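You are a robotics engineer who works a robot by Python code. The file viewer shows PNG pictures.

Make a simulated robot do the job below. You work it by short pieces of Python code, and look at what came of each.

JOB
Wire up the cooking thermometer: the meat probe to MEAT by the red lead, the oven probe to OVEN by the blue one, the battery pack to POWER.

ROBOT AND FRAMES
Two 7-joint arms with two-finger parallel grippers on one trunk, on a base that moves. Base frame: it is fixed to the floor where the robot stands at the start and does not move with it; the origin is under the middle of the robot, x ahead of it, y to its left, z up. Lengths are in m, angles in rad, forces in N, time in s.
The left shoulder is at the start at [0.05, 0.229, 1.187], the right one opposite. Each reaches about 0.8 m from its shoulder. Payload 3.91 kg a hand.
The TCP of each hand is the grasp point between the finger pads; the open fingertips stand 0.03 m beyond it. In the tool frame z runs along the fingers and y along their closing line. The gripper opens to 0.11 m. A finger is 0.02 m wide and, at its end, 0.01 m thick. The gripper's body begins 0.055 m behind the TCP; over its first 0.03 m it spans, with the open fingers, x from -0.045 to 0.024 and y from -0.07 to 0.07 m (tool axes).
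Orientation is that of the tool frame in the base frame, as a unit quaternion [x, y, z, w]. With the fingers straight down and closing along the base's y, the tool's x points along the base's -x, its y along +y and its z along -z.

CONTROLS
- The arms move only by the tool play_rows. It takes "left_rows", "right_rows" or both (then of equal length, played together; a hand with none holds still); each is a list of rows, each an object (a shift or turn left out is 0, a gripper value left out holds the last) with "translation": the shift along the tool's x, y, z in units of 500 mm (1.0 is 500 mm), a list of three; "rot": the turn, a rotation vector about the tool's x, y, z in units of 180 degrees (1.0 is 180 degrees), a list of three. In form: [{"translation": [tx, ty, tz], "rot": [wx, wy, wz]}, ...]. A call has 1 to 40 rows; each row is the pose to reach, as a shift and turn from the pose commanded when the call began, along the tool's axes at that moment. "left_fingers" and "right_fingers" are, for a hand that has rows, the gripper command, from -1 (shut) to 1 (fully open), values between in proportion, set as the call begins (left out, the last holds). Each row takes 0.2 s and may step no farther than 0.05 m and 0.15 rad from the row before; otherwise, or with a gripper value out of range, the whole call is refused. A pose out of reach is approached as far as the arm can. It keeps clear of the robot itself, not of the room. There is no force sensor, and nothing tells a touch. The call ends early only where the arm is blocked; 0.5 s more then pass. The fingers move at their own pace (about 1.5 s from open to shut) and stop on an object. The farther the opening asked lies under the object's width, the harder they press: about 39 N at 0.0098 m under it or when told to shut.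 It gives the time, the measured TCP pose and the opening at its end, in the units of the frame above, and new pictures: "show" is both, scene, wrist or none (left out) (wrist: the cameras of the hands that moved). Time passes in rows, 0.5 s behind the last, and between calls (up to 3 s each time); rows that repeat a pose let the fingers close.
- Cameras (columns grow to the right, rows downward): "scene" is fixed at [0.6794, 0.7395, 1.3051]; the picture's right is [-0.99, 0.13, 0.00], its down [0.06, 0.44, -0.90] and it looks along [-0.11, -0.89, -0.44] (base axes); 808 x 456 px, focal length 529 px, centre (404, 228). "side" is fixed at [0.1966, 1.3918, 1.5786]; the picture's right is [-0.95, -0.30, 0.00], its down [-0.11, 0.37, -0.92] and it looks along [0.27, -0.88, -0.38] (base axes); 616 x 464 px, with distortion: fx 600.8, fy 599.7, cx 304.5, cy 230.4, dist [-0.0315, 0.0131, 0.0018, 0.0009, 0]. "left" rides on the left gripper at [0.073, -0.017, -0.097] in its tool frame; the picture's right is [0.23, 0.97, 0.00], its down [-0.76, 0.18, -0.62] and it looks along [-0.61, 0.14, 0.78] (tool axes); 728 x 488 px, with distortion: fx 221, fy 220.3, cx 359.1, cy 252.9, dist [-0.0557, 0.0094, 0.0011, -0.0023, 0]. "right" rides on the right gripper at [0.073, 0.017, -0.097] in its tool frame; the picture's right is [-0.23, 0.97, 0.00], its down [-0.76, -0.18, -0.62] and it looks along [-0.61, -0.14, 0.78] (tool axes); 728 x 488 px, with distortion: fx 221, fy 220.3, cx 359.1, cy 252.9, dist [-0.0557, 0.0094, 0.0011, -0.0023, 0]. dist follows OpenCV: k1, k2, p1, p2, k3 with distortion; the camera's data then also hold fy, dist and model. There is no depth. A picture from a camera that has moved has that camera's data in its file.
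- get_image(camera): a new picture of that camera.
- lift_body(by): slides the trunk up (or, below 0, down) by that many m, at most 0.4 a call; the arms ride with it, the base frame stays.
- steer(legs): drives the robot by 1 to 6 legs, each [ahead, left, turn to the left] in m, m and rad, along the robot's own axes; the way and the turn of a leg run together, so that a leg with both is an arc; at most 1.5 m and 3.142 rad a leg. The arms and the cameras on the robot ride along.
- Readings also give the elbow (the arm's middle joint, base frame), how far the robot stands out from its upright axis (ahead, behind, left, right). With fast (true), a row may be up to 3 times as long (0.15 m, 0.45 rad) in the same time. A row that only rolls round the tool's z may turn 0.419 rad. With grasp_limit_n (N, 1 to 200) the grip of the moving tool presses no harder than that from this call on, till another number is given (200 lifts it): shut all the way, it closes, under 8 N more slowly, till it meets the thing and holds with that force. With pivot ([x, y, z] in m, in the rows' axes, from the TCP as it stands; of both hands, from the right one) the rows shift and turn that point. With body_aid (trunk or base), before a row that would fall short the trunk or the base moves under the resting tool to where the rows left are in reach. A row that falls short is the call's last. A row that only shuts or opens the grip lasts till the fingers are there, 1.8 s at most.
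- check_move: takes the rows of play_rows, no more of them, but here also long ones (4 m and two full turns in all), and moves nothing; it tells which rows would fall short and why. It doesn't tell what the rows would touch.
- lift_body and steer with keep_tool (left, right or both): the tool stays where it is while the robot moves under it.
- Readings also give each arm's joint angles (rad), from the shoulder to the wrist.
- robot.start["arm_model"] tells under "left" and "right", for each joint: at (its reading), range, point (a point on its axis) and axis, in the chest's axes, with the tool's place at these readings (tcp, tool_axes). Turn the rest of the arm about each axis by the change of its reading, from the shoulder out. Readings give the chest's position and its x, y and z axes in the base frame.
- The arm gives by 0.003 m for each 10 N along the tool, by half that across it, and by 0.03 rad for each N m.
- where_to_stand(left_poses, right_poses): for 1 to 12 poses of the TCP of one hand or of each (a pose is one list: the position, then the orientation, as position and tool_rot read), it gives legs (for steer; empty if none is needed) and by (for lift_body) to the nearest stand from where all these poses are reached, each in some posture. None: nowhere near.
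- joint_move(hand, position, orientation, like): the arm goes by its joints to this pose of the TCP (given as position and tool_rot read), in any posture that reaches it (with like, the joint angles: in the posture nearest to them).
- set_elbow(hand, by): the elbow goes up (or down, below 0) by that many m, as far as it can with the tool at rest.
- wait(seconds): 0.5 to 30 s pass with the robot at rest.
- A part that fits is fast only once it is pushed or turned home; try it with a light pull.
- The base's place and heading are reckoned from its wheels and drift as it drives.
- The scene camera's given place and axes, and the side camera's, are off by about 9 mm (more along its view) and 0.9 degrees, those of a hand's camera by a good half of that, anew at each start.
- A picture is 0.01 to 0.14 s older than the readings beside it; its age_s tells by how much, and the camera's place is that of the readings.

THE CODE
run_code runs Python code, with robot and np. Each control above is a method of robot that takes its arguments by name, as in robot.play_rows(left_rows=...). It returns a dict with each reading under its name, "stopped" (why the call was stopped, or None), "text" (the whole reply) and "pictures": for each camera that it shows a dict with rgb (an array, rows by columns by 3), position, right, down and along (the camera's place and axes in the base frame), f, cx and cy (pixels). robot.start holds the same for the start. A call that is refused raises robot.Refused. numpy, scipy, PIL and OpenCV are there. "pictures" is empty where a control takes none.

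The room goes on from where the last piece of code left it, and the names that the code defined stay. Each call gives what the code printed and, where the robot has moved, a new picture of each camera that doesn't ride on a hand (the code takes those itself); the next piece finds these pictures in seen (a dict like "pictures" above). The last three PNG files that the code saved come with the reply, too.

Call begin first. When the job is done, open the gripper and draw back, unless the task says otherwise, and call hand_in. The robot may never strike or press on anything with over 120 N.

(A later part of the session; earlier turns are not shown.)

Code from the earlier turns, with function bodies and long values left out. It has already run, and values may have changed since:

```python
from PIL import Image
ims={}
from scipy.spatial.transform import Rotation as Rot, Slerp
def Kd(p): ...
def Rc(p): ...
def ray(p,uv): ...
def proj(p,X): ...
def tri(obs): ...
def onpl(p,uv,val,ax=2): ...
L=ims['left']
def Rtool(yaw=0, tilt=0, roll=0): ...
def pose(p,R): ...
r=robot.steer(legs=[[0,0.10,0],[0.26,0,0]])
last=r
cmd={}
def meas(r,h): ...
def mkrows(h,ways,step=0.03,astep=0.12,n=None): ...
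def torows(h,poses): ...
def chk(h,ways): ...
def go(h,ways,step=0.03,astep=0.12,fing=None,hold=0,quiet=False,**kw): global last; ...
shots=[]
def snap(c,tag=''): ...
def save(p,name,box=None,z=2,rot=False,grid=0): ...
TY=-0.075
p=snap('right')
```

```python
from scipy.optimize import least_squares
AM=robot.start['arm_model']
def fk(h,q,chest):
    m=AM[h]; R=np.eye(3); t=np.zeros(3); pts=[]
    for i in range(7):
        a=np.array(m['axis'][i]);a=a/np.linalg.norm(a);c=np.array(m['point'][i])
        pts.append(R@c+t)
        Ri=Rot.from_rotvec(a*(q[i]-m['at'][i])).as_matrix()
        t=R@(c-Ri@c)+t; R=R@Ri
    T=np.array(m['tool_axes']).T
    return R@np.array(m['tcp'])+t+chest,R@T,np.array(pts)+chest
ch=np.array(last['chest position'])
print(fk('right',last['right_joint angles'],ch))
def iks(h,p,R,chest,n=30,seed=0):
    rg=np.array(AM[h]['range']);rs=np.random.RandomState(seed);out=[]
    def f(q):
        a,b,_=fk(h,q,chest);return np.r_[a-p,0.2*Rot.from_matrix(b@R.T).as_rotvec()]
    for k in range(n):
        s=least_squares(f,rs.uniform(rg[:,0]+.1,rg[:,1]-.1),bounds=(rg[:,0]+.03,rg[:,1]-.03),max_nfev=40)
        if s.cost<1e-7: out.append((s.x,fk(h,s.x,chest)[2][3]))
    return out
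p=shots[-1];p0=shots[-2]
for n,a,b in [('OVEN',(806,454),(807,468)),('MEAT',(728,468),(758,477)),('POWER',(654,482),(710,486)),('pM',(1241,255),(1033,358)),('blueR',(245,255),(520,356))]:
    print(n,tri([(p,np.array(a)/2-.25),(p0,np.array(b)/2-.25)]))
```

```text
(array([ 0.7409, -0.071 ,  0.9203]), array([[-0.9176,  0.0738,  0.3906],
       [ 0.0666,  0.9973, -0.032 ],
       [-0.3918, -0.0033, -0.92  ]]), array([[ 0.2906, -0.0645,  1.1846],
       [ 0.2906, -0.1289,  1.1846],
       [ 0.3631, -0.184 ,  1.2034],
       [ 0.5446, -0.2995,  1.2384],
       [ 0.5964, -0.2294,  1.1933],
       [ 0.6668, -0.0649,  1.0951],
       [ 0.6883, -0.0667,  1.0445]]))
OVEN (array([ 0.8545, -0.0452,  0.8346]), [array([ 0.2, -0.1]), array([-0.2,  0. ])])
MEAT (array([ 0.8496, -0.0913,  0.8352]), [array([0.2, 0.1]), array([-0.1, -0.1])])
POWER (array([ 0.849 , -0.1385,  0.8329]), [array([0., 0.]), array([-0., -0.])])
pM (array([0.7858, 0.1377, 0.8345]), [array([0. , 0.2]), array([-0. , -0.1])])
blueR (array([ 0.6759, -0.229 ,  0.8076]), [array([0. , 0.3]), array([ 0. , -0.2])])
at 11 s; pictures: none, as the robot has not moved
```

```python
import time
t0=time.time()
ch=np.array([0.24,0.16,1.185])
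for n,h,p,R in [('bat','right',[0.77,-0.27,0.85],Rtool(TY,.35)),('redR','right',[0.64,-0.25,0.83],Rtool(-1.65,.35)),('blkL','right',[0.63,0.245,0.83],Rtool(1.5,.35)),('oven therm','right',[0.83,-0.03,0.86],Rtool(TY,.35)),('redL','left',[0.68,0.14,0.83],Rtool(1.5,.35)),('probeO','left',[0.76,0.07,0.85],Rtool(TY,.35))]:
    o=iks(h,np.array(p),R,ch,n=12); print(n,len(o),time.time()-t0)
    for q,e in sorted(o,key=lambda x:x[1][2]): print('  ',np.round(q,2),np.round(e,3))
```

```text
bat 3 1.9728076457977295
   [ 0.59  0.04  0.61  1.44 -0.12 -1.65 -0.54] [ 0.475 -0.094  0.937]
   [ 0.73 -0.11  0.86  1.44  2.77  1.59  2.39] [ 0.506 -0.049  0.963]
   [ 0.59  0.96 -0.62  1.44  0.96 -1.24  0.32] [ 0.409 -0.316  1.038]
redR 4 3.7080578804016113
   [ 0.23  0.13  0.26  1.79 -0.3  -1.95  1.24] [ 0.378 -0.115  0.89 ]
   [ 0.5  -0.35  0.77  1.79 -0.87 -1.63  0.76] [0.444 0.025 0.932]
   [ 0.54  1.06 -0.83  1.79 -2.33  1.68 -0.92] [ 0.386 -0.332  1.05 ]
   [ 1.05  1.16 -1.49  1.79 -2.13  1.47 -0.76] [ 0.414 -0.345  1.115]
blkL 3 5.4224488735198975
   [ 0.23 -0.36 -0.47  1.6   0.09 -1.78 -0.94] [0.373 0.049 0.91 ]
   [ 0.83  0.17 -1.27  1.6   0.92 -1.36 -0.23] [ 0.523 -0.101  0.982]
   [ 0.9   0.18 -1.35  1.6  -2.16  1.3   2.95] [ 0.535 -0.107  0.997]
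oven therm 4 6.916978120803833
   [ 0.61 -0.01 -0.13  1.36  0.   -1.62  0.2 ] [ 0.483 -0.064  0.942]
   [ 0.79  0.38 -0.72  1.36  0.54 -1.5   0.63] [ 0.508 -0.173  0.989]
   [ 1.03  0.54 -1.18  1.36 -2.3   1.32 -2.3 ] [ 0.53  -0.212  1.05 ]
   [ 1.33  0.58 -1.67  1.36  1.11 -1.1   1.  ] [ 0.552 -0.222  1.119]
redL 4 8.566419839859009
   [ 0.86 -0.12 -1.15  1.19 -2.62  1.98 -0.6 ] [0.526 0.335 0.991]
   [ 0.98 -0.07 -1.33  1.19  0.76 -1.9   2.66] [0.547 0.347 1.016]
   [ 0.99 -0.07 -1.35  1.19  0.79 -1.88  2.67] [0.55  0.348 1.02 ]
   [ 1.26 -0.06 -1.75  1.19 -1.92  1.65 -0.32] [0.583 0.349 1.088]
probeO 6 10.645685911178589
   [ 0.72 -0.27 -0.78  1.13  0.09 -1.57  0.74] [0.495 0.292 0.973]
   [ 0.83 -0.18 -0.98  1.13 -2.83  1.54 -2.26] [0.52  0.316 0.989]
   [ 1.15 -0.07 -1.5   1.13  0.83 -1.34  1.18] [0.572 0.347 1.062]
   [ 1.22 -0.07 -1.59  1.13  0.91 -1.3   1.23] [0.578 0.348 1.077]
   [ 1.26 -0.07 -1.66  1.13 -2.17  1.26 -1.89] [0.582 0.347 1.089]
   [ 1.4  -0.1  -1.88  1.13 -1.96  1.13 -1.81] [0.591 0.339 1.128]
at 11 s; pictures: none, as the robot has not moved
```

```python
go('right',[([0.72,-0.09,0.96],Rtool(TY,0.35))])
r=robot.steer(legs=[[0,0.07,0]]);last=r
print(r['text'])
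r=robot.wait(seconds=1);last=r
print(r['text'])
for h in cmd: cmd[h]=meas(r,h)
```

```text
right t 11.3 p [ 0.7188 -0.0918  0.9594] err mm [-1.2 -1.8 -0.6] rot [-0.001 -0.    -0.   ] gap 0.11 elb [0.517, -0.3262, 1.2565] q [1.932, 0.744, -2.169, 1.979, -1.831, 1.054, -1.765] chest z 1.1846
["right joints allow a turn about the tool's z of: [4.887, -1.222]"]
time: 12.7
left_position: [0.5711, 0.292, 1.1561]
left_tool_rot: [0.001, 1.0, 0.0, -0.001]
left_finger_gap: 0.1099
left_joint angles: [1.927, 0.688, -1.382, 2.087, 2.026, -1.78, 1.475]
left_elbow: [0.527, 0.5811, 1.2735]
right_position: [0.7196, -0.0223, 0.9601]
right_tool_rot: [0.037, 0.984, -0.007, 0.174]
right_finger_gap: 0.11
right_joint angles: [1.932, 0.744, -2.171, 1.977, -1.831, 1.054, -1.766]
right_elbow: [0.5182, -0.2577, 1.2574]
trunk travel left (down, up): [-0.404, 0.099]
robot x, y, heading: [0.2419, 0.1706, -0.001]
stands out: [0.502, 0.295, 0.473, 0.498]
chest position: [0.2411, 0.171, 1.1843]
chest axes: [[1.0, -0.0009, 0.0], [0.0009, 1.0, 0.0005], [0.0, -0.0005, 1.0]]
time: 13.7
left_position: [0.5712, 0.2919, 1.1561]
left_tool_rot: [0.001, 1.0, 0.0, -0.001]
left_finger_gap: 0.1099
left_joint angles: [1.927, 0.688, -1.382, 2.087, 2.026, -1.78, 1.475]
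left_elbow: [0.527, 0.5811, 1.2735]
right_position: [0.7188, -0.0215, 0.9598]
right_tool_rot: [0.037, 0.984, -0.008, 0.174]
right_finger_gap: 0.11
right_joint angles: [1.932, 0.744, -2.171, 1.977, -1.831, 1.054, -1.766]
right_elbow: [0.5199, -0.2557, 1.2586]
trunk travel left (down, up): [-0.404, 0.099]
robot x, y, heading: [0.2419, 0.1709, -0.001]
stands out: [0.502, 0.295, 0.474, 0.497]
chest position: [0.2398, 0.1704, 1.1847]
chest axes: [[1.0, -0.0008, 0.0], [0.0008, 1.0, 0.0], [0.0, 0.0, 1.0]]
at 14 s; pictures: scene, side
```

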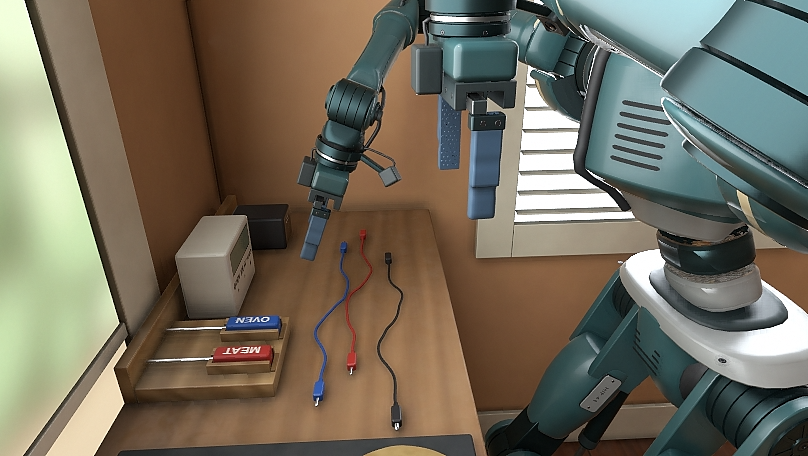

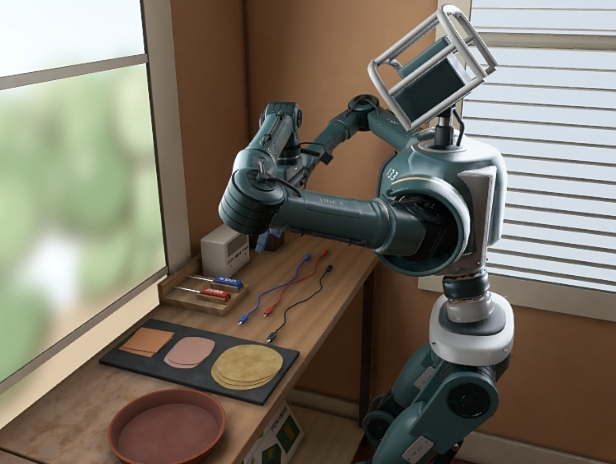

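```python
shots.clear()
RV=[([0.80,-0.09,0.875],TY,0.35),([0.77,-0.09,0.90],TY,0.7),([0.79,-0.08,0.90],TY,0.1),([0.78,-0.05,0.90],TY-0.5,0.35),([0.76,-0.12,0.90],TY+0.5,0.35),([0.73,0.0,0.91],TY+0.2,0.4),([0.73,0.09,0.89],TY,0.4),([0.70,-0.08,0.98],TY,0.2)]
for pp,y,t in RV:
    r=go('right',[(pp,Rtool(y,t))],hold=3); snap('right','cal'); print('   right y',r['robot x, y, heading'][1]-r['stands out'][3])
def sheet(ps,name,box=(0,0,728,340),z=1.1,cols=2):
    w,h=int((box[2]-box[0])*z),int((box[3]-box[1])*z)
    im=Image.new('RGB',(w*cols,h*(-(-len(ps)//cols))))
    for i,p in enumerate(ps): im.paste(Image.fromarray(p['rgb']).crop(box).resize((w,h),Image.BICUBIC),(w*(i%cols),h*(i//cols)))
    im.save(name)
sheet(shots,'a.png'); save(shots[0],'b.png',(200,120,560,330),4,rot=True)
```

```text
right t 15.4 p [ 0.801  -0.0894  0.8745] err mm [ 1.   0.6 -0.5] rot [ 0.001 -0.     0.   ] gap 0.11 elb [0.5332, -0.2531, 1.2003] q [1.67, 0.73, -2.154, 1.545, -1.819, 0.85, -2.098] chest z 1.1851
["right joints allow a turn about the tool's z of: [5.236, -0.873]"]
   right y -0.3261
right t 16.7 p [ 0.7696 -0.0898  0.8999] err mm [-0.4  0.2 -0.1] rot [ 0.006 -0.001  0.001] gap 0.11 elb [0.4934, -0.2938, 1.1924] q [1.662, 0.911, -2.162, 1.911, -2.531, 0.883, -1.56] chest z 1.1851
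["right joints allow a turn about the tool's z of: [5.585, -1.745]"]
   right y -0.36510000000000004
right t 18.4 p [ 0.7893 -0.079   0.8995] err mm [-0.7  1.  -0.5] rot [ 0.004 -0.002  0.003] gap 0.11 elb [0.5419, -0.2393, 1.2005] q [1.689, 0.677, -2.061, 1.417, -1.48, 1.101, -2.353] chest z 1.1802
["right joints allow a turn about the tool's z of: [5.411, -0.524]"]
   right y -0.3111
right t 20.1 p [ 0.7791 -0.0494  0.8992] err mm [-0.9  0.6 -0.8] rot [0.004 0.003 0.001] gap 0.11 elb [0.5547, -0.2213, 1.2146] q [1.74, 0.604, -2.14, 1.623, -1.829, 1.107, -1.442] chest z 1.1802
["right joints allow a turn about the tool's z of: [4.538, -1.571]"]
   right y -0.29410000000000003
right t 22.6 p [ 0.7594 -0.1194  0.9011] err mm [-0.6  0.6  1.1] rot [ 0.005 -0.001  0.002] gap 0.11 elb [0.4781, -0.3062, 1.2021] q [1.724, 0.977, -2.124, 1.7, -1.66, 0.799, -2.805] chest z 1.1847
["right joints allow a turn about the tool's z of: [5.76, -0.175]"]
   right y -0.37710000000000005
right t 24.3 p [ 0.7281 -0.0001  0.9091] err mm [-1.9 -0.1 -0.9] rot [0.004 0.001 0.005] gap 0.11 elb [0.5318, -0.2549, 1.2064] q [1.684, 0.738, -2.066, 1.92, -2.054, 0.977, -1.89] chest z 1.1902
["right joints allow a turn about the tool's z of: [5.76, -1.222]"]
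   right y -0.3231
right t 26.0 p [0.729  0.0919 0.8899] err mm [-1.   1.9 -0.1] rot [0.002 0.001 0.006] gap 0.11 elb [0.5801, -0.1669, 1.1843] q [1.58, 0.422, -1.99, 1.773, -2.087, 1.143, -1.527] chest z 1.1902
["right joints allow a turn about the tool's z of: [5.236, -1.745]"]
   right y -0.23410000000000003
right t 28.0 p [ 0.7014 -0.0802  0.9792] err mm [ 1.4 -0.2 -0.8] rot [ 0.003 -0.001  0.003] gap 0.11 elb [0.4783, -0.3068, 1.2297] q [1.81, 0.972, -1.962, 1.955, -1.695, 1.241, -2.07] chest z 1.1938
["right joints allow a turn about the tool's z of: [5.061, -0.873]"]
   right y -0.37310000000000004
at 28 s; pictures: scene, side, a.png, b.png
```

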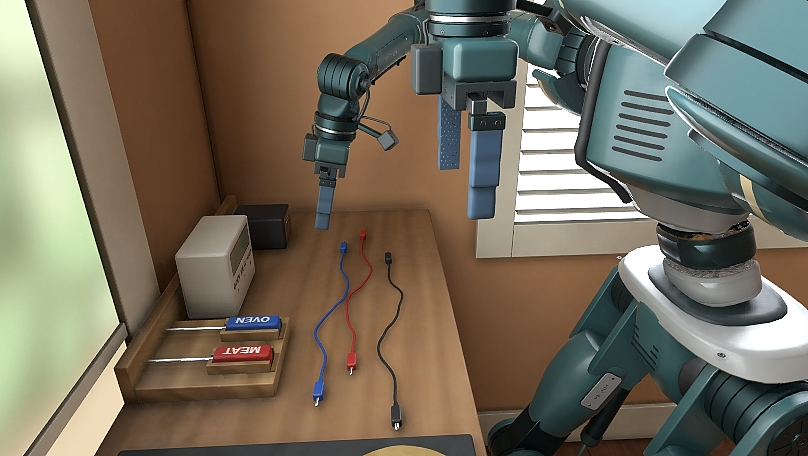

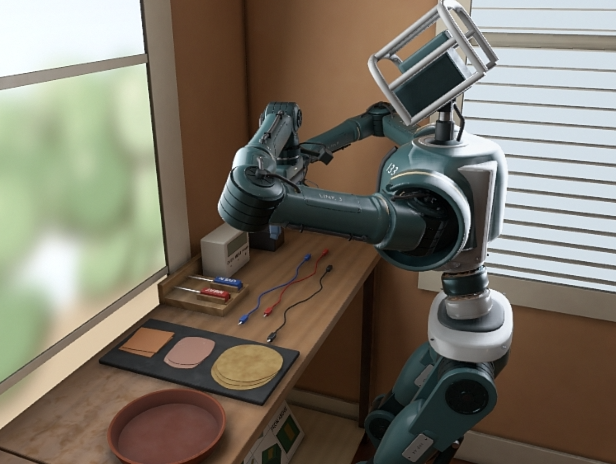

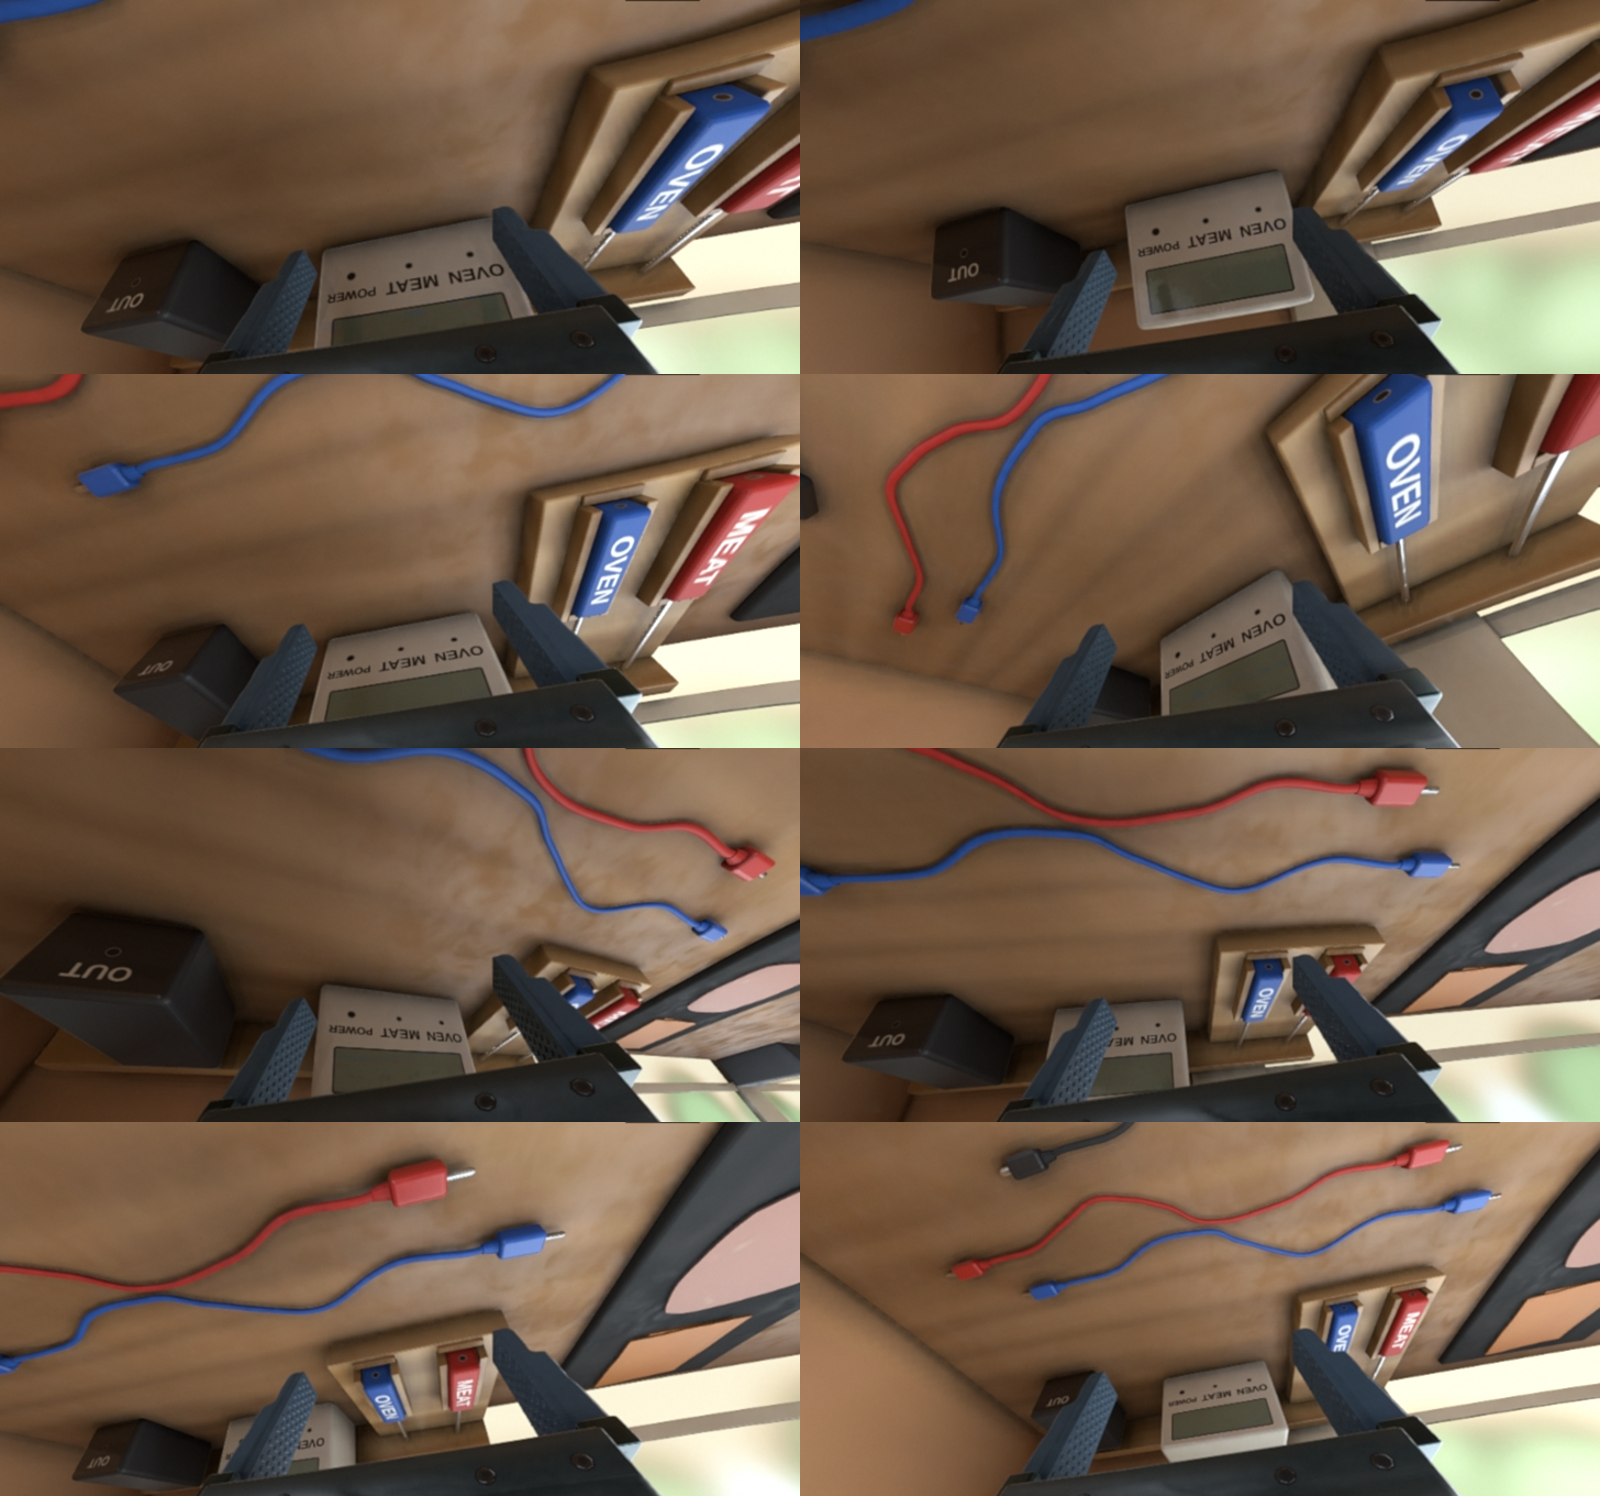

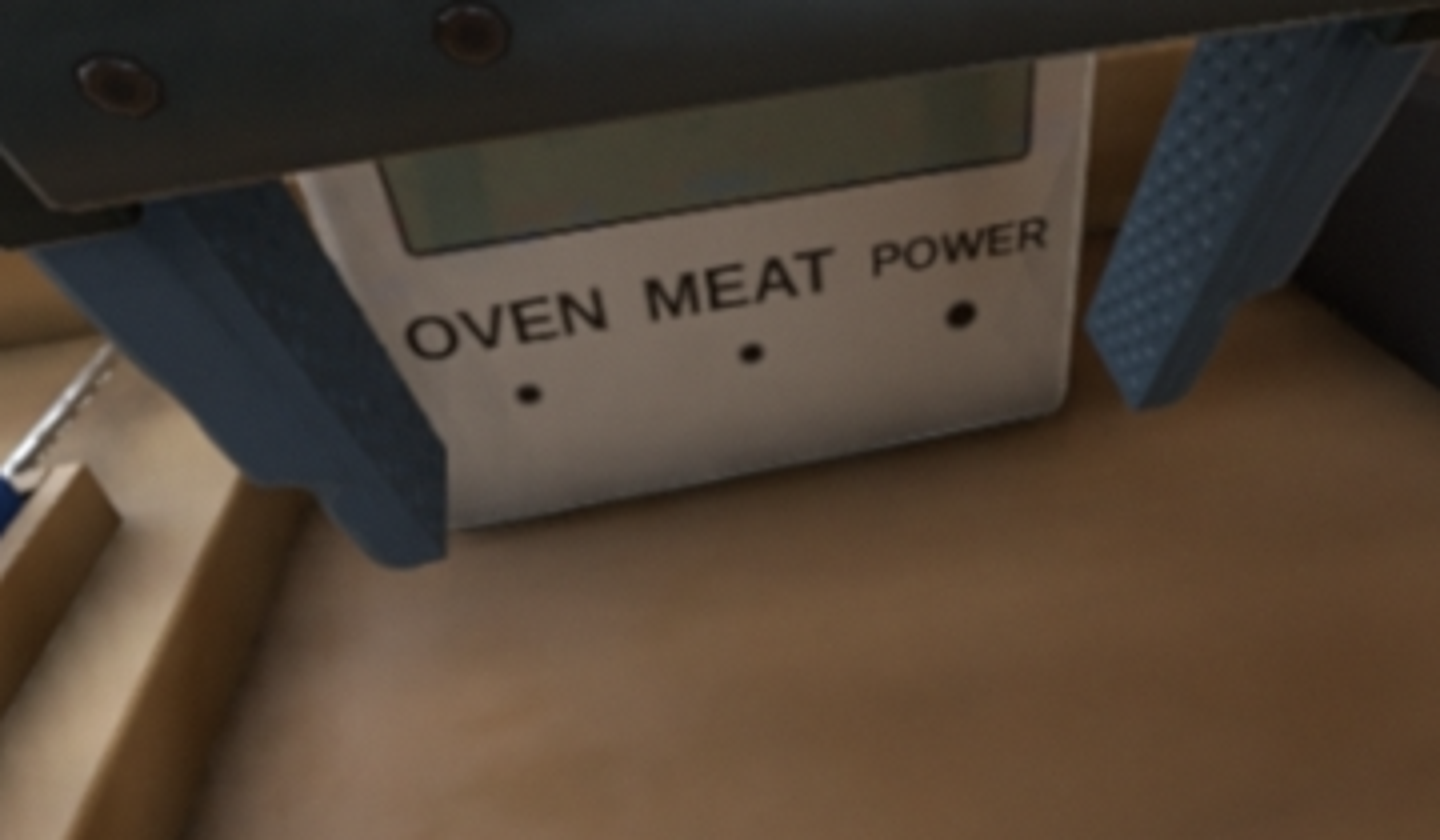

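```python
go('right',[([0.62,-0.12,1.05],Rtool(TY-0.3,0.2))])
LV=[([0.68,0.17,0.97],TY,0.35),([0.735,0.135,0.875],TY,0.35),([0.71,0.10,0.90],TY,0.7),([0.73,0.14,0.90],TY-0.5,0.3),([0.76,0.02,0.90],TY-0.5,0.6),([0.70,0.16,0.90],TY+0.4,0.4),([0.72,0.18,0.92],TY,0.1)]
print(chk('left',[(pp,Rtool(y,t)) for pp,y,t in LV]))
```

```text
right t 29.3 p [ 0.6209 -0.1204  1.0497] err mm [ 0.9 -0.4 -0.3] rot [ 0.004 -0.005  0.002] gap 0.11 elb [0.4022, -0.3474, 1.2366] q [1.99, 1.241, -1.883, 2.244, -1.611, 1.508, -1.78] chest z 1.1938
["right joints allow a turn about the tool's z of: [4.712, -1.222]"]
every row is in reach
at 29 s; pictures: scene, side
```

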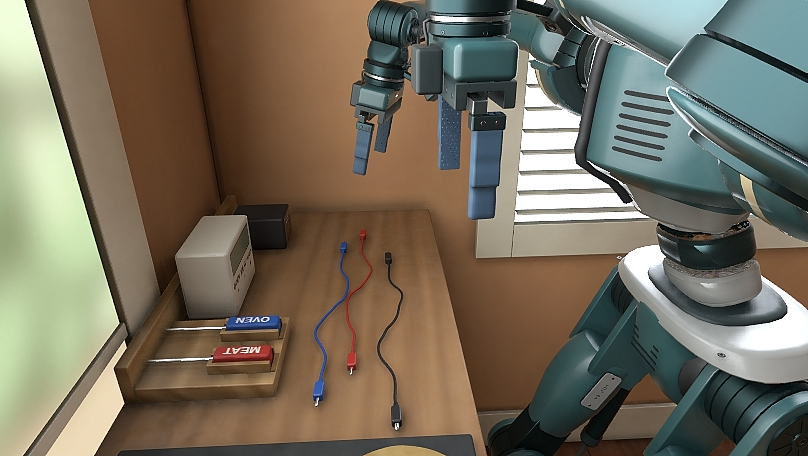

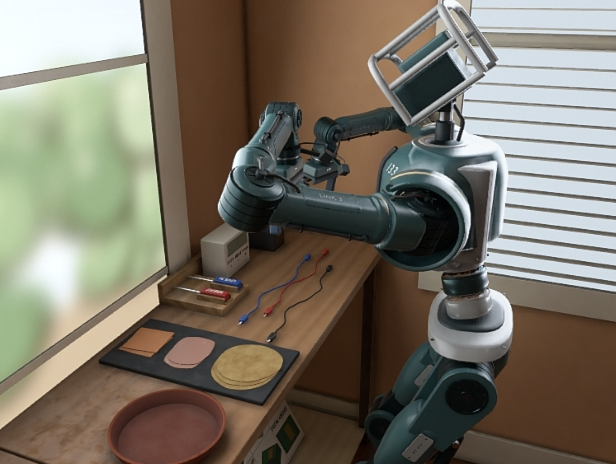

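```python
print(last['stands out'])
r=robot.set_elbow(hand='right',by=0.15); last=r
print(r['text'])
p=snap('right','wall'); save(p,'a.png',z=2,grid=50)
```

```text
[0.417, 0.295, 0.475, 0.581]
time: 30.7
left_position: [0.5712, 0.2917, 1.156]
left_tool_rot: [0.001, 1.0, 0.0, -0.001]
left_finger_gap: 0.1099
left_joint angles: [1.913, 0.693, -1.393, 2.103, 2.009, -1.766, 1.478]
left_elbow: [0.527, 0.5803, 1.2788]
right_position: [0.621, -0.1209, 1.0495]
right_tool_rot: [0.184, 0.978, -0.016, 0.099]
right_finger_gap: 0.11
right_joint angles: [2.553, 1.066, -2.545, 2.243, -1.473, 1.222, -1.792]
right_elbow: [0.3923, -0.3226, 1.3178]
right hand out of reach, approached as far as the arm can: row 1
trunk travel left (down, up): [-0.411, 0.092]
robot x, y, heading: [0.2419, 0.1709, -0.001]
stands out: [0.417, 0.295, 0.474, 0.568]
chest position: [0.2409, 0.1707, 1.1919]
chest axes: [[1.0, -0.0008, -0.0001], [0.0008, 1.0, 0.0002], [0.0001, -0.0002, 1.0]]
at 31 s; pictures: scene, side, a.png
```

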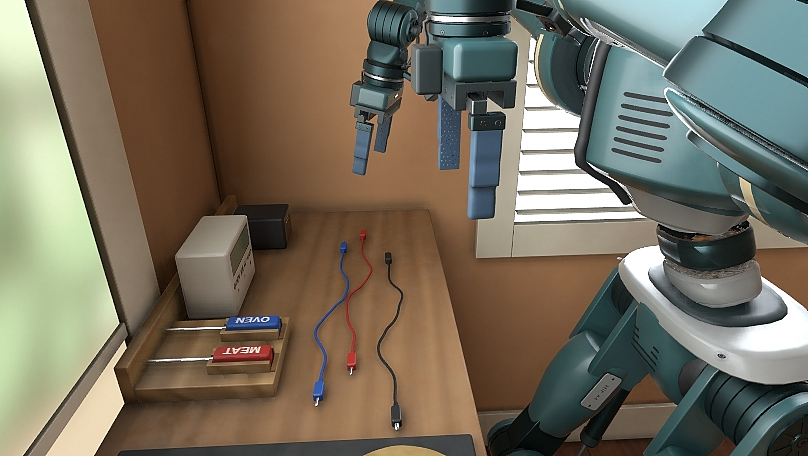

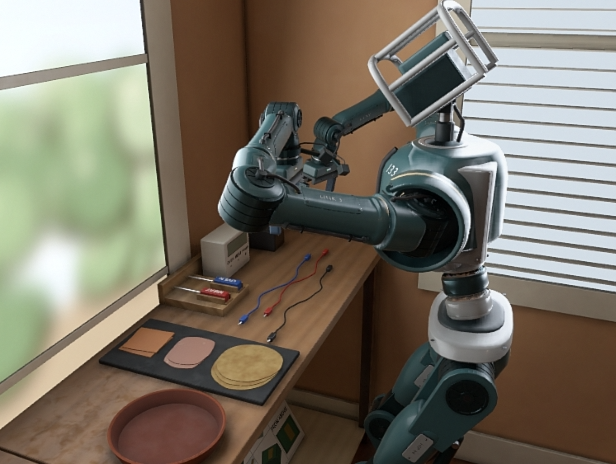

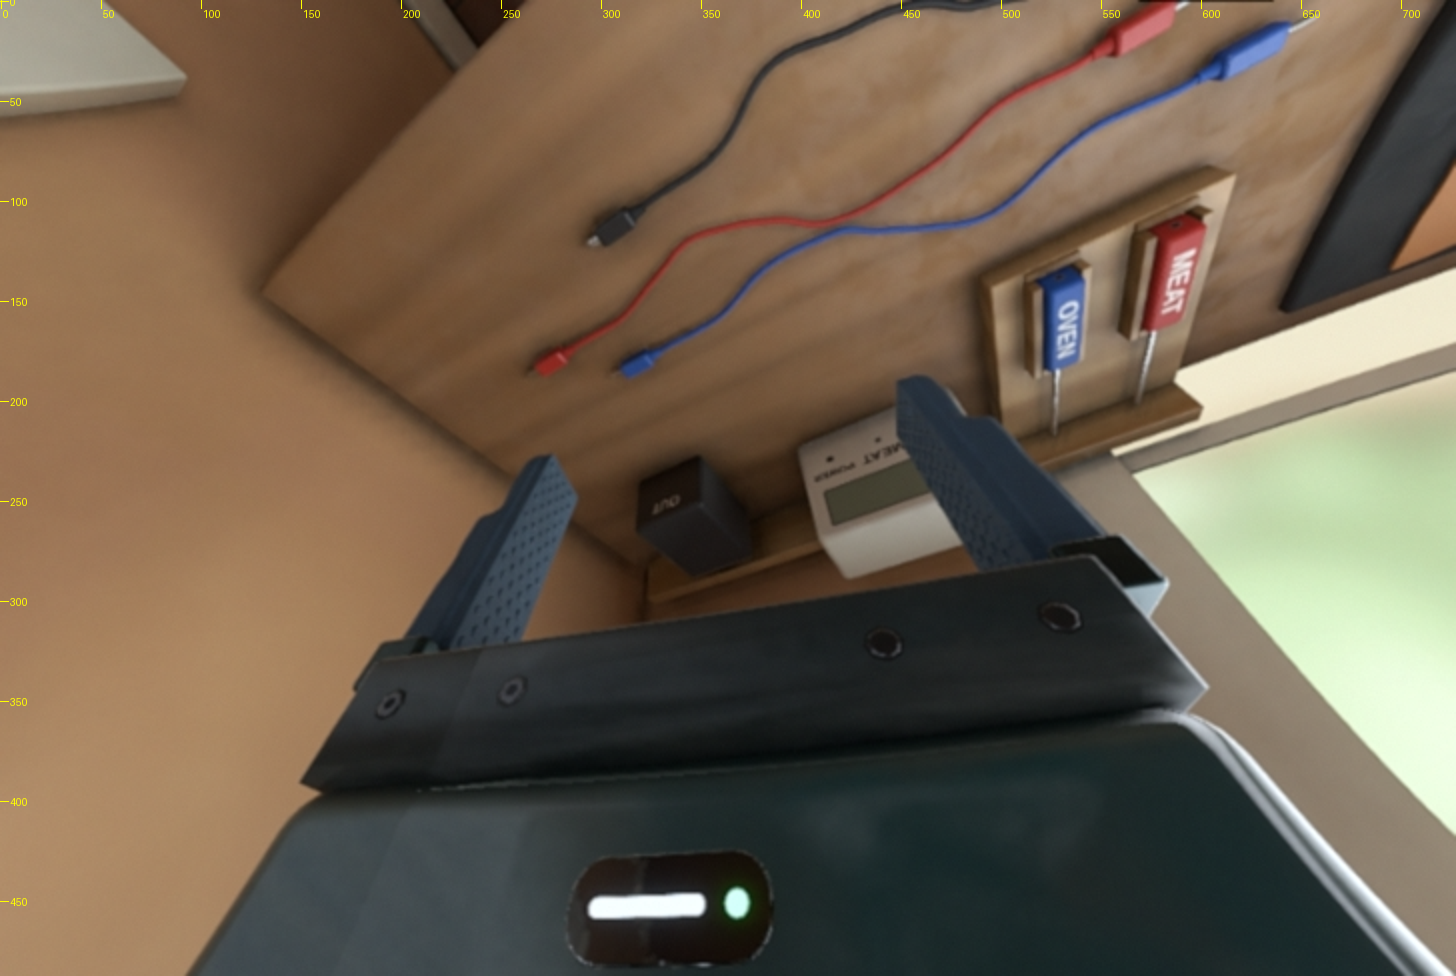

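```python
print(onpl(p,(130,146),0.8),onpl(p,(323,283),0.8), tri([(p,(93,38)),(L,(126,77)),(R,(258,194))]))
go('right',[([0.70,-0.03,0.98],Rtool(TY,0.3))])
r=robot.set_elbow(hand='right',by=-0.2); last=r
print(r['text'])
```

```text
Traceback (most recent call last):
  File "code14", line 2, in <module>
    print(onpl(p,(130,146),0.8),onpl(p,(323,283),0.8), tri([(p,(93,38)),(L,(126,77)),(R,(258,194))]))
                                                       ~~~^^^^^^^^^^^^^^^^^^^^^^^^^^^^^^^^^^^^^^^^^^
  File "code2", line 20, in tri
    o,v=ray(p,uv);M=np.eye(3)-np.outer(v,v);A+=M;b+=M@o
        ~~~^^^^^^
  File "code2", line 10, in ray
    K,d=Kd(p)
        ~~^^^
  File "code2", line 6, in Kd
    K=np.array([[p['f'],0,p['cx']],[0,p.get('fy',p['f']),p['cy']],[0,0,1.]])
                 ~^^^^^
IndexError: only integers, slices (`:`), ellipsis (`...`), numpy.newaxis (`None`) and integer or boolean arrays are valid indices
at 31 s; pictures: none, as the robot has not moved
```

```python
print(onpl(p,(130,146),0.8),onpl(p,(323,283),0.8), tri([(p,(93,38)),(ims['left'],(126,77)),(ims['right'],(258,194))]))
go('right',[([0.70,-0.03,0.98],Rtool(TY,0.3))])
r=robot.set_elbow(hand='right',by=-0.2); last=r
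print(r['text'])
```

```text
[ 0.4708 -0.4058  0.8   ] [ 0.917  -0.4266  0.8   ] (array([ 0.3482, -0.3972,  0.6602]), [array([ 1.6, -0.4]), array([-1.2, -1.6]), array([0.1, 0.9])])
right t 32.2 p [ 0.7    -0.0288  0.9793] err mm [ 0.   1.2 -0.7] rot [0.005 0.007 0.003] gap 0.11 elb [0.5044, -0.266, 1.27] q [1.984, 0.794, -2.173, 2.026, -1.74, 1.086, -1.82] chest z 1.1902
["right joints allow a turn about the tool's z of: [4.887, -1.222]"]
time: 34.4
left_position: [0.5711, 0.2917, 1.1566]
left_tool_rot: [0.001, 1.0, 0.0, 0.0]
left_finger_gap: 0.1099
left_joint angles: [1.916, 0.691, -1.391, 2.1, 2.012, -1.768, 1.477]
left_elbow: [0.5279, 0.5837, 1.2778]
right_position: [0.6999, -0.0305, 0.9795]
right_tool_rot: [0.037, 0.988, -0.002, 0.148]
right_finger_gap: 0.11
right_joint angles: [0.977, 0.789, -0.949, 2.025, -2.145, 1.751, -2.079]
right_elbow: [0.4866, -0.267, 1.0704]
trunk travel left (down, up): [-0.411, 0.092]
robot x, y, heading: [0.2419, 0.1709, -0.001]
stands out: [0.487, 0.295, 0.474, 0.508]
chest position: [0.24, 0.1704, 1.1918]
chest axes: [[1.0, -0.0008, 0.0], [0.0008, 1.0, 0.0], [0.0, 0.0, 1.0]]
at 34 s; pictures: scene, side
```

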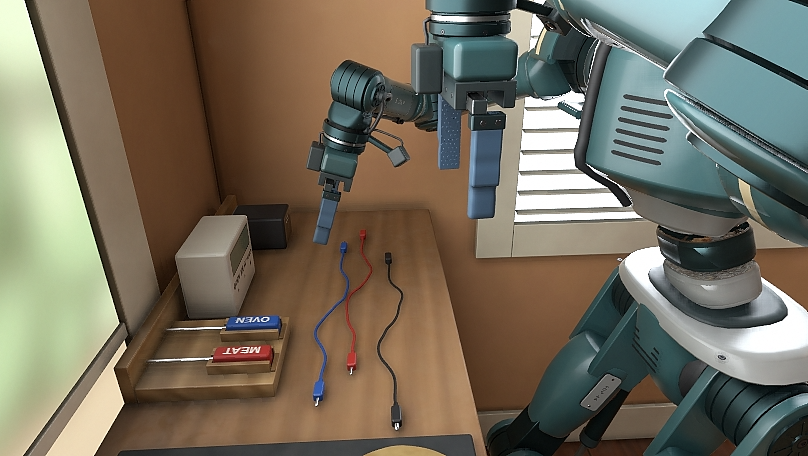

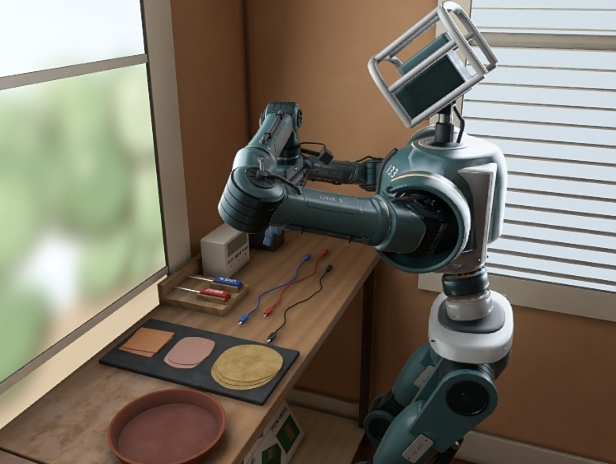

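```python
def jac(h,q,chest):
    p,R_,_=fk(h,q,chest);J=np.zeros((6,7))
    for i in range(7):
        d=np.array(q,float);d[i]+=1e-5;a,b,_=fk(h,d,chest)
        J[:3,i]=(a-p)/1e-5;J[3:,i]=Rot.from_matrix(b@R_.T).as_rotvec()/1e-5
    return J
def predict(h,ways,q=None):
    q=np.array(q if q is not None else last[h+'_joint angles'],float);ch=np.array(last['chest position']);rg=np.array(AM[h]['range']);es=[]
    for p,R_ in mkrows(h,ways,0.03,0.12):
        for k in range(3):
            a,b,pts=fk(h,q,ch);e=np.r_[p-a,Rot.from_matrix(R_@b.T).as_rotvec()]
            q=np.clip(q+np.linalg.pinv(jac(h,q,ch),1e-3)@e,rg[:,0]+.01,rg[:,1]-.01)
        es.append(fk(h,q,ch)[2][3])
    es=np.array(es);print('pred q',np.round(q,2),'elbow',es[-1],'min y',es[:,1].min().round(3),'min z',es[:,2].min().round(3),'res',np.linalg.norm(e).round(3));return es,q
def elb(h,by):
    global last
    r=robot.set_elbow(hand=h,by=by);last=r
    print('elbow',r[h+'_elbow'],r[h+'_joint angles'],r['stopped'],np.round((meas(r,h)[0]-cmd[h][0])*1e3,1))
w=[([0.72,-0.08,0.92],Rtool(TY,0.35))]
predict('right',w);go('right',w)
elb('right',-0.05)
w=[([0.72,-0.19,0.90],Rtool(TY,0.35))]
es,_=predict('right',w)
if es[:,1].min()>-0.3: go('right',w,hold=3); snap('right','cal')
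```

```text
pred q [ 0.84  0.91 -0.97  1.94 -2.25  1.5  -2.2 ] elbow [ 0.45   -0.2925  1.0645] min y -0.292 min z 1.065 res 0.0
right t 35.4 p [ 0.7196 -0.079   0.9211] err mm [-0.4  1.   1.1] rot [-0.001  0.002  0.002] gap 0.11 elb [0.4504, -0.2923, 1.0683] q [0.853, 0.906, -0.981, 1.943, -2.25, 1.504, -2.201] chest z 1.1919
["right joints allow a turn about the tool's z of: [5.76, -0.873]"]
elbow [0.4388, -0.2637, 1.0173] [0.639, 0.775, -0.682, 1.943, -2.381, 1.651, -2.335] None [-0.1  1.2  1. ]
pred q [ 0.49  1.02 -0.55  1.83 -2.23  1.41 -2.55] elbow [ 0.3862 -0.3165  1.0482] min y -0.317 min z 1.023 res 0.0
at 36 s; pictures: scene, side
```

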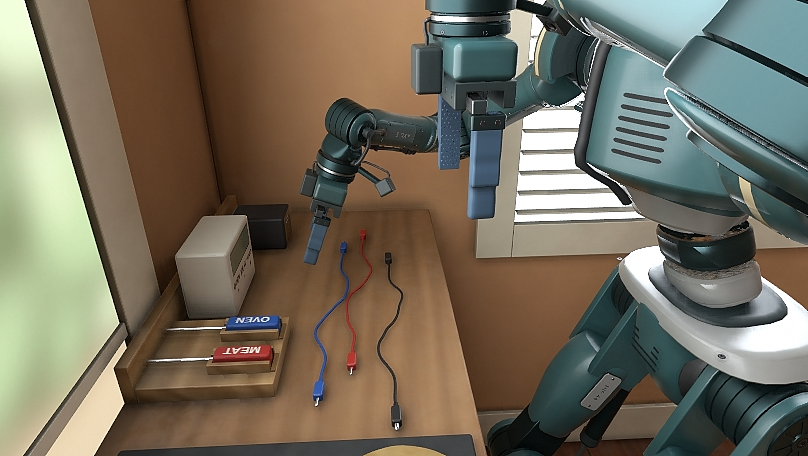

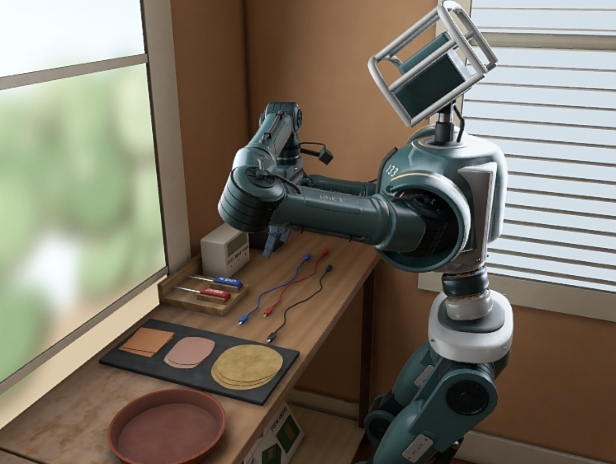

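```python
elb('right',-0.05)
w=[([0.72,-0.19,0.90],Rtool(TY,0.35))]
es,_=predict('right',w)
if es[:,1].min()>-0.3:
    go('right',w,hold=3); snap('right','cal')
    w=[([0.745,-0.265,0.875],Rtool(TY,0.35))]
    es,_=predict('right',w)
    if es[:,1].min()>-0.31: go('right',w,hold=3); snap('right','cal')
save(shots[-1],'a.png',rot=True)
```

```text
elbow [0.4301, -0.2252, 0.9671] [0.497, 0.599, -0.438, 1.946, -2.545, 1.787, -2.503] None [-0.2  1.   0.9]
pred q [ 0.34  0.8  -0.25  1.84 -2.39  1.59 -2.71] elbow [ 0.3824 -0.2783  0.9921] min y -0.278 min z 0.975 res 0.0
right t 38.8 p [ 0.7188 -0.1909  0.9003] err mm [-1.2 -0.9  0.3] rot [ 0.001 -0.002  0.002] gap 0.11 elb [0.3854, -0.2968, 1.015] q [0.391, 0.902, -0.365, 1.838, -2.318, 1.513, -2.637] chest z 1.1917
["right joints allow a turn about the tool's z of: [6.109, -0.524]"]
pred q [ 0.41  0.93 -0.34  1.57 -2.26  1.37 -2.86] elbow [ 0.3838 -0.3029  1.0238] min y -0.303 min z 1.019 res 0.0
right t 40.1 p [ 0.7462 -0.2647  0.8735] err mm [ 1.2  0.3 -1.5] rot [ 0.001 -0.002  0.002] gap 0.11 elb [0.3827, -0.3022, 1.0254] q [0.414, 0.927, -0.339, 1.567, -2.255, 1.367, -2.868] chest z 1.192
["right joints allow a turn about the tool's z of: [6.283, -0.175]"]
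at 40 s; pictures: scene, side, a.png
```

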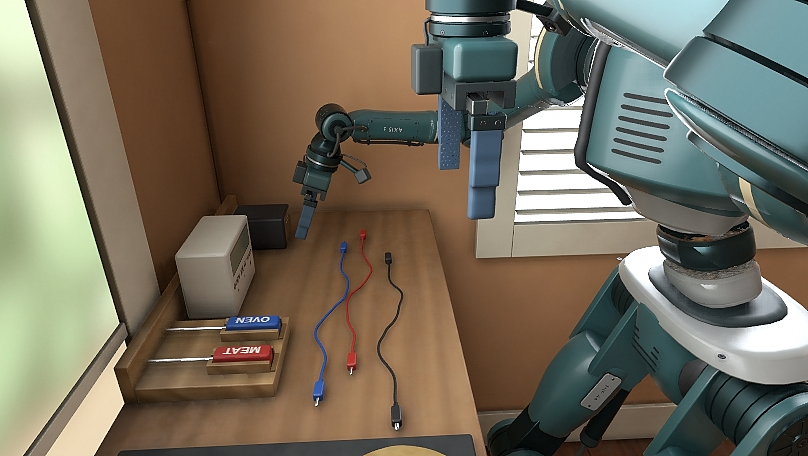

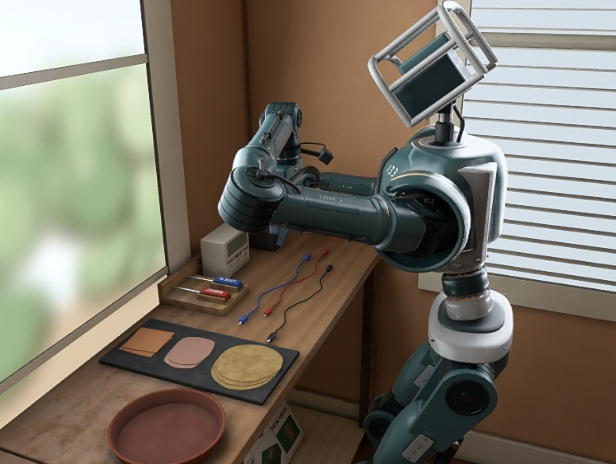

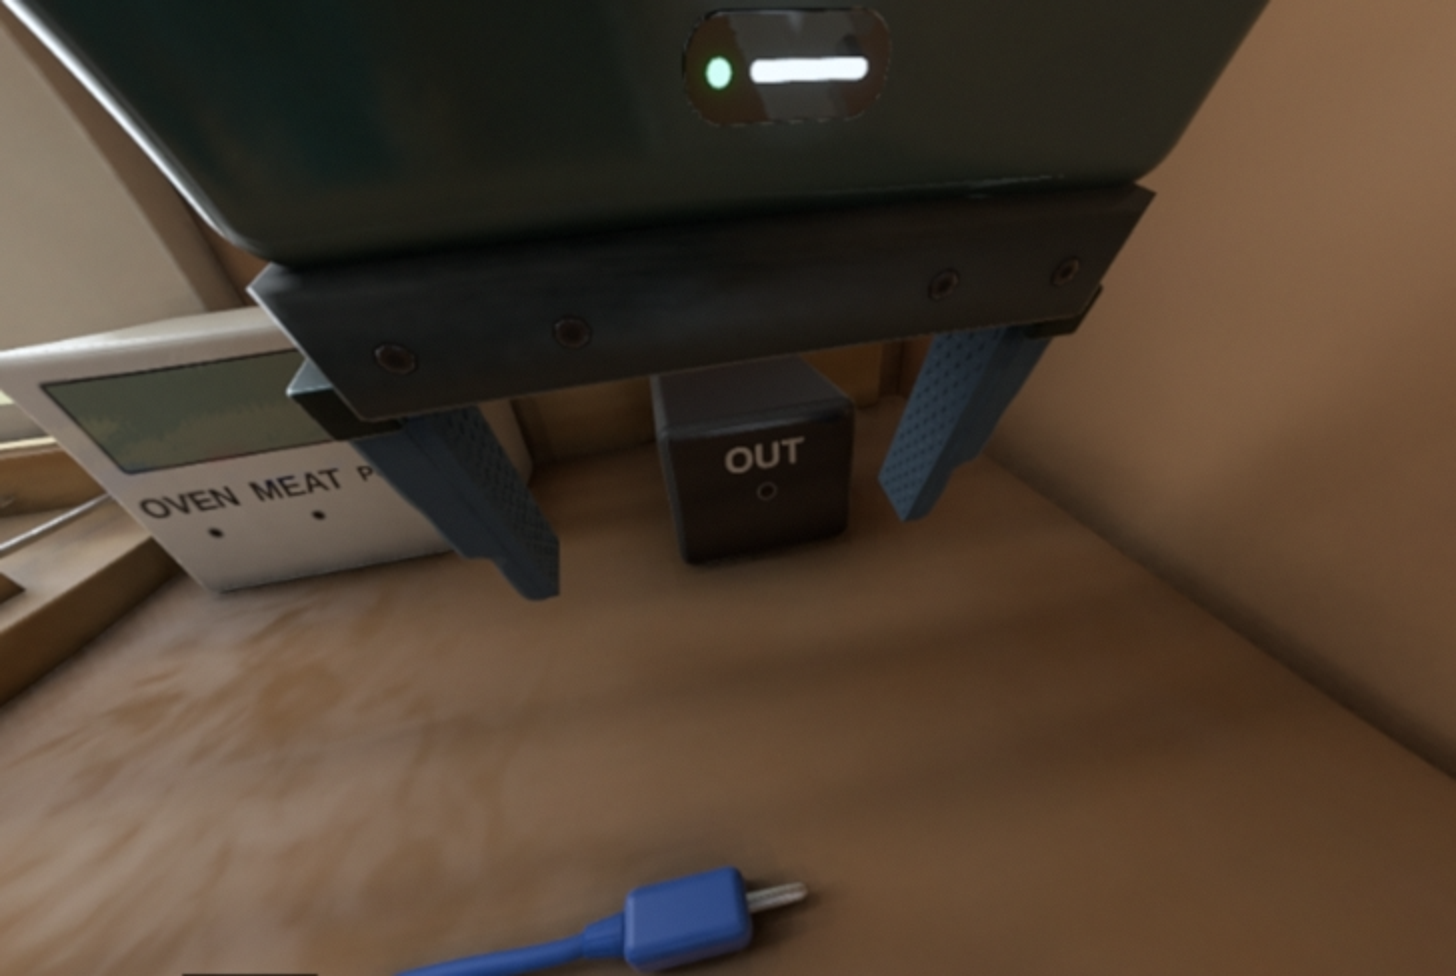

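```python
predict('left',[(pp,Rtool(y,t)) for pp,y,t in LV])
n0=len(shots)
for pp,y,t in LV:
    r=go('left',[(pp,Rtool(y,t))],hold=3); snap('left','cal')
    if r['stopped']: break
sheet(shots[n0:]+shots[9:10],'a.png'); print(n0,len(shots))
```

```text
pred q [ 1.51  0.25 -1.75  1.5   1.43 -1.34  1.21] elbow [0.5942 0.4559 1.1692] min y 0.352 min z 1.143 res 0.0
left t 42.6 p [0.6802 0.1709 0.9703] err mm [0.2 0.9 0.3] rot [-0.001  0.002 -0.   ] gap 0.1099 elb [0.5933, 0.4734, 1.1978] q [1.597, 0.3, -1.735, 1.862, 1.196, -1.393, 1.548] chest z 1.1921
["left joints allow a turn about the tool's z of: [4.538, -1.92]"]
left t 44.1 p [0.735  0.1349 0.8758] err mm [ 0.  -0.1  0.8] rot [-0.003  0.002 -0.001] gap 0.1099 elb [0.5979, 0.4181, 1.1375] q [1.429, 0.126, -1.822, 1.471, 1.094, -1.216, 1.421] chest z 1.1887
["left joints allow a turn about the tool's z of: [4.538, -2.443]"]
left t 45.4 p [0.7103 0.0987 0.901 ] err mm [ 0.3 -1.3  1. ] rot [-0.004 -0.    -0.003] gap 0.1099 elb [0.5988, 0.3906, 1.1477] q [1.457, 0.037, -1.916, 1.665, 0.693, -1.335, 1.815] chest z 1.1898
["left joints allow a turn about the tool's z of: [3.142, -2.094]"]
left t 47.3 p [0.7308 0.1401 0.902 ] err mm [0.8 0.1 2. ] rot [-0.006 -0.004 -0.002] gap 0.1099 elb [0.5961, 0.4445, 1.1748] q [1.543, 0.208, -1.876, 1.541, 1.312, -1.045, 0.862] chest z 1.1892
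["left joints allow a turn about the tool's z of: [3.84, -2.967]"]
left t 49.5 p [0.7591 0.0199 0.9018] err mm [-0.9 -0.1  1.8] rot [-0.002 -0.003 -0.005] gap 0.1099 elb [0.5954, 0.354, 1.1536] q [1.466, -0.084, -1.885, 1.276, 1.0, -0.885, 1.082] chest z 1.1928
["left joints allow a turn about the tool's z of: [4.363, -2.793]"]
left t 52.0 p [0.6991 0.1598 0.9005] err mm [-0.9 -0.2  0.5] rot [-0.003 -0.004 -0.004] gap 0.1099 elb [0.5992, 0.4271, 1.1526] q [1.475, 0.147, -1.826, 1.655, 1.059, -1.438, 1.937] chest z 1.1887
["left joints allow a turn about the tool's z of: [5.061, -1.92]"]
left t 53.6 p [0.7211 0.1802 0.9202] err mm [1.1 0.2 0.2] rot [-0.006  0.002 -0.001] gap 0.1099 elb [0.5967, 0.4554, 1.1605] q [1.499, 0.255, -1.724, 1.513, 1.417, -1.354, 1.215] chest z 1.1892
["left joints allow a turn about the tool's z of: [4.189, -1.745]"]
11 18
at 54 s; pictures: scene, side, a.png
```

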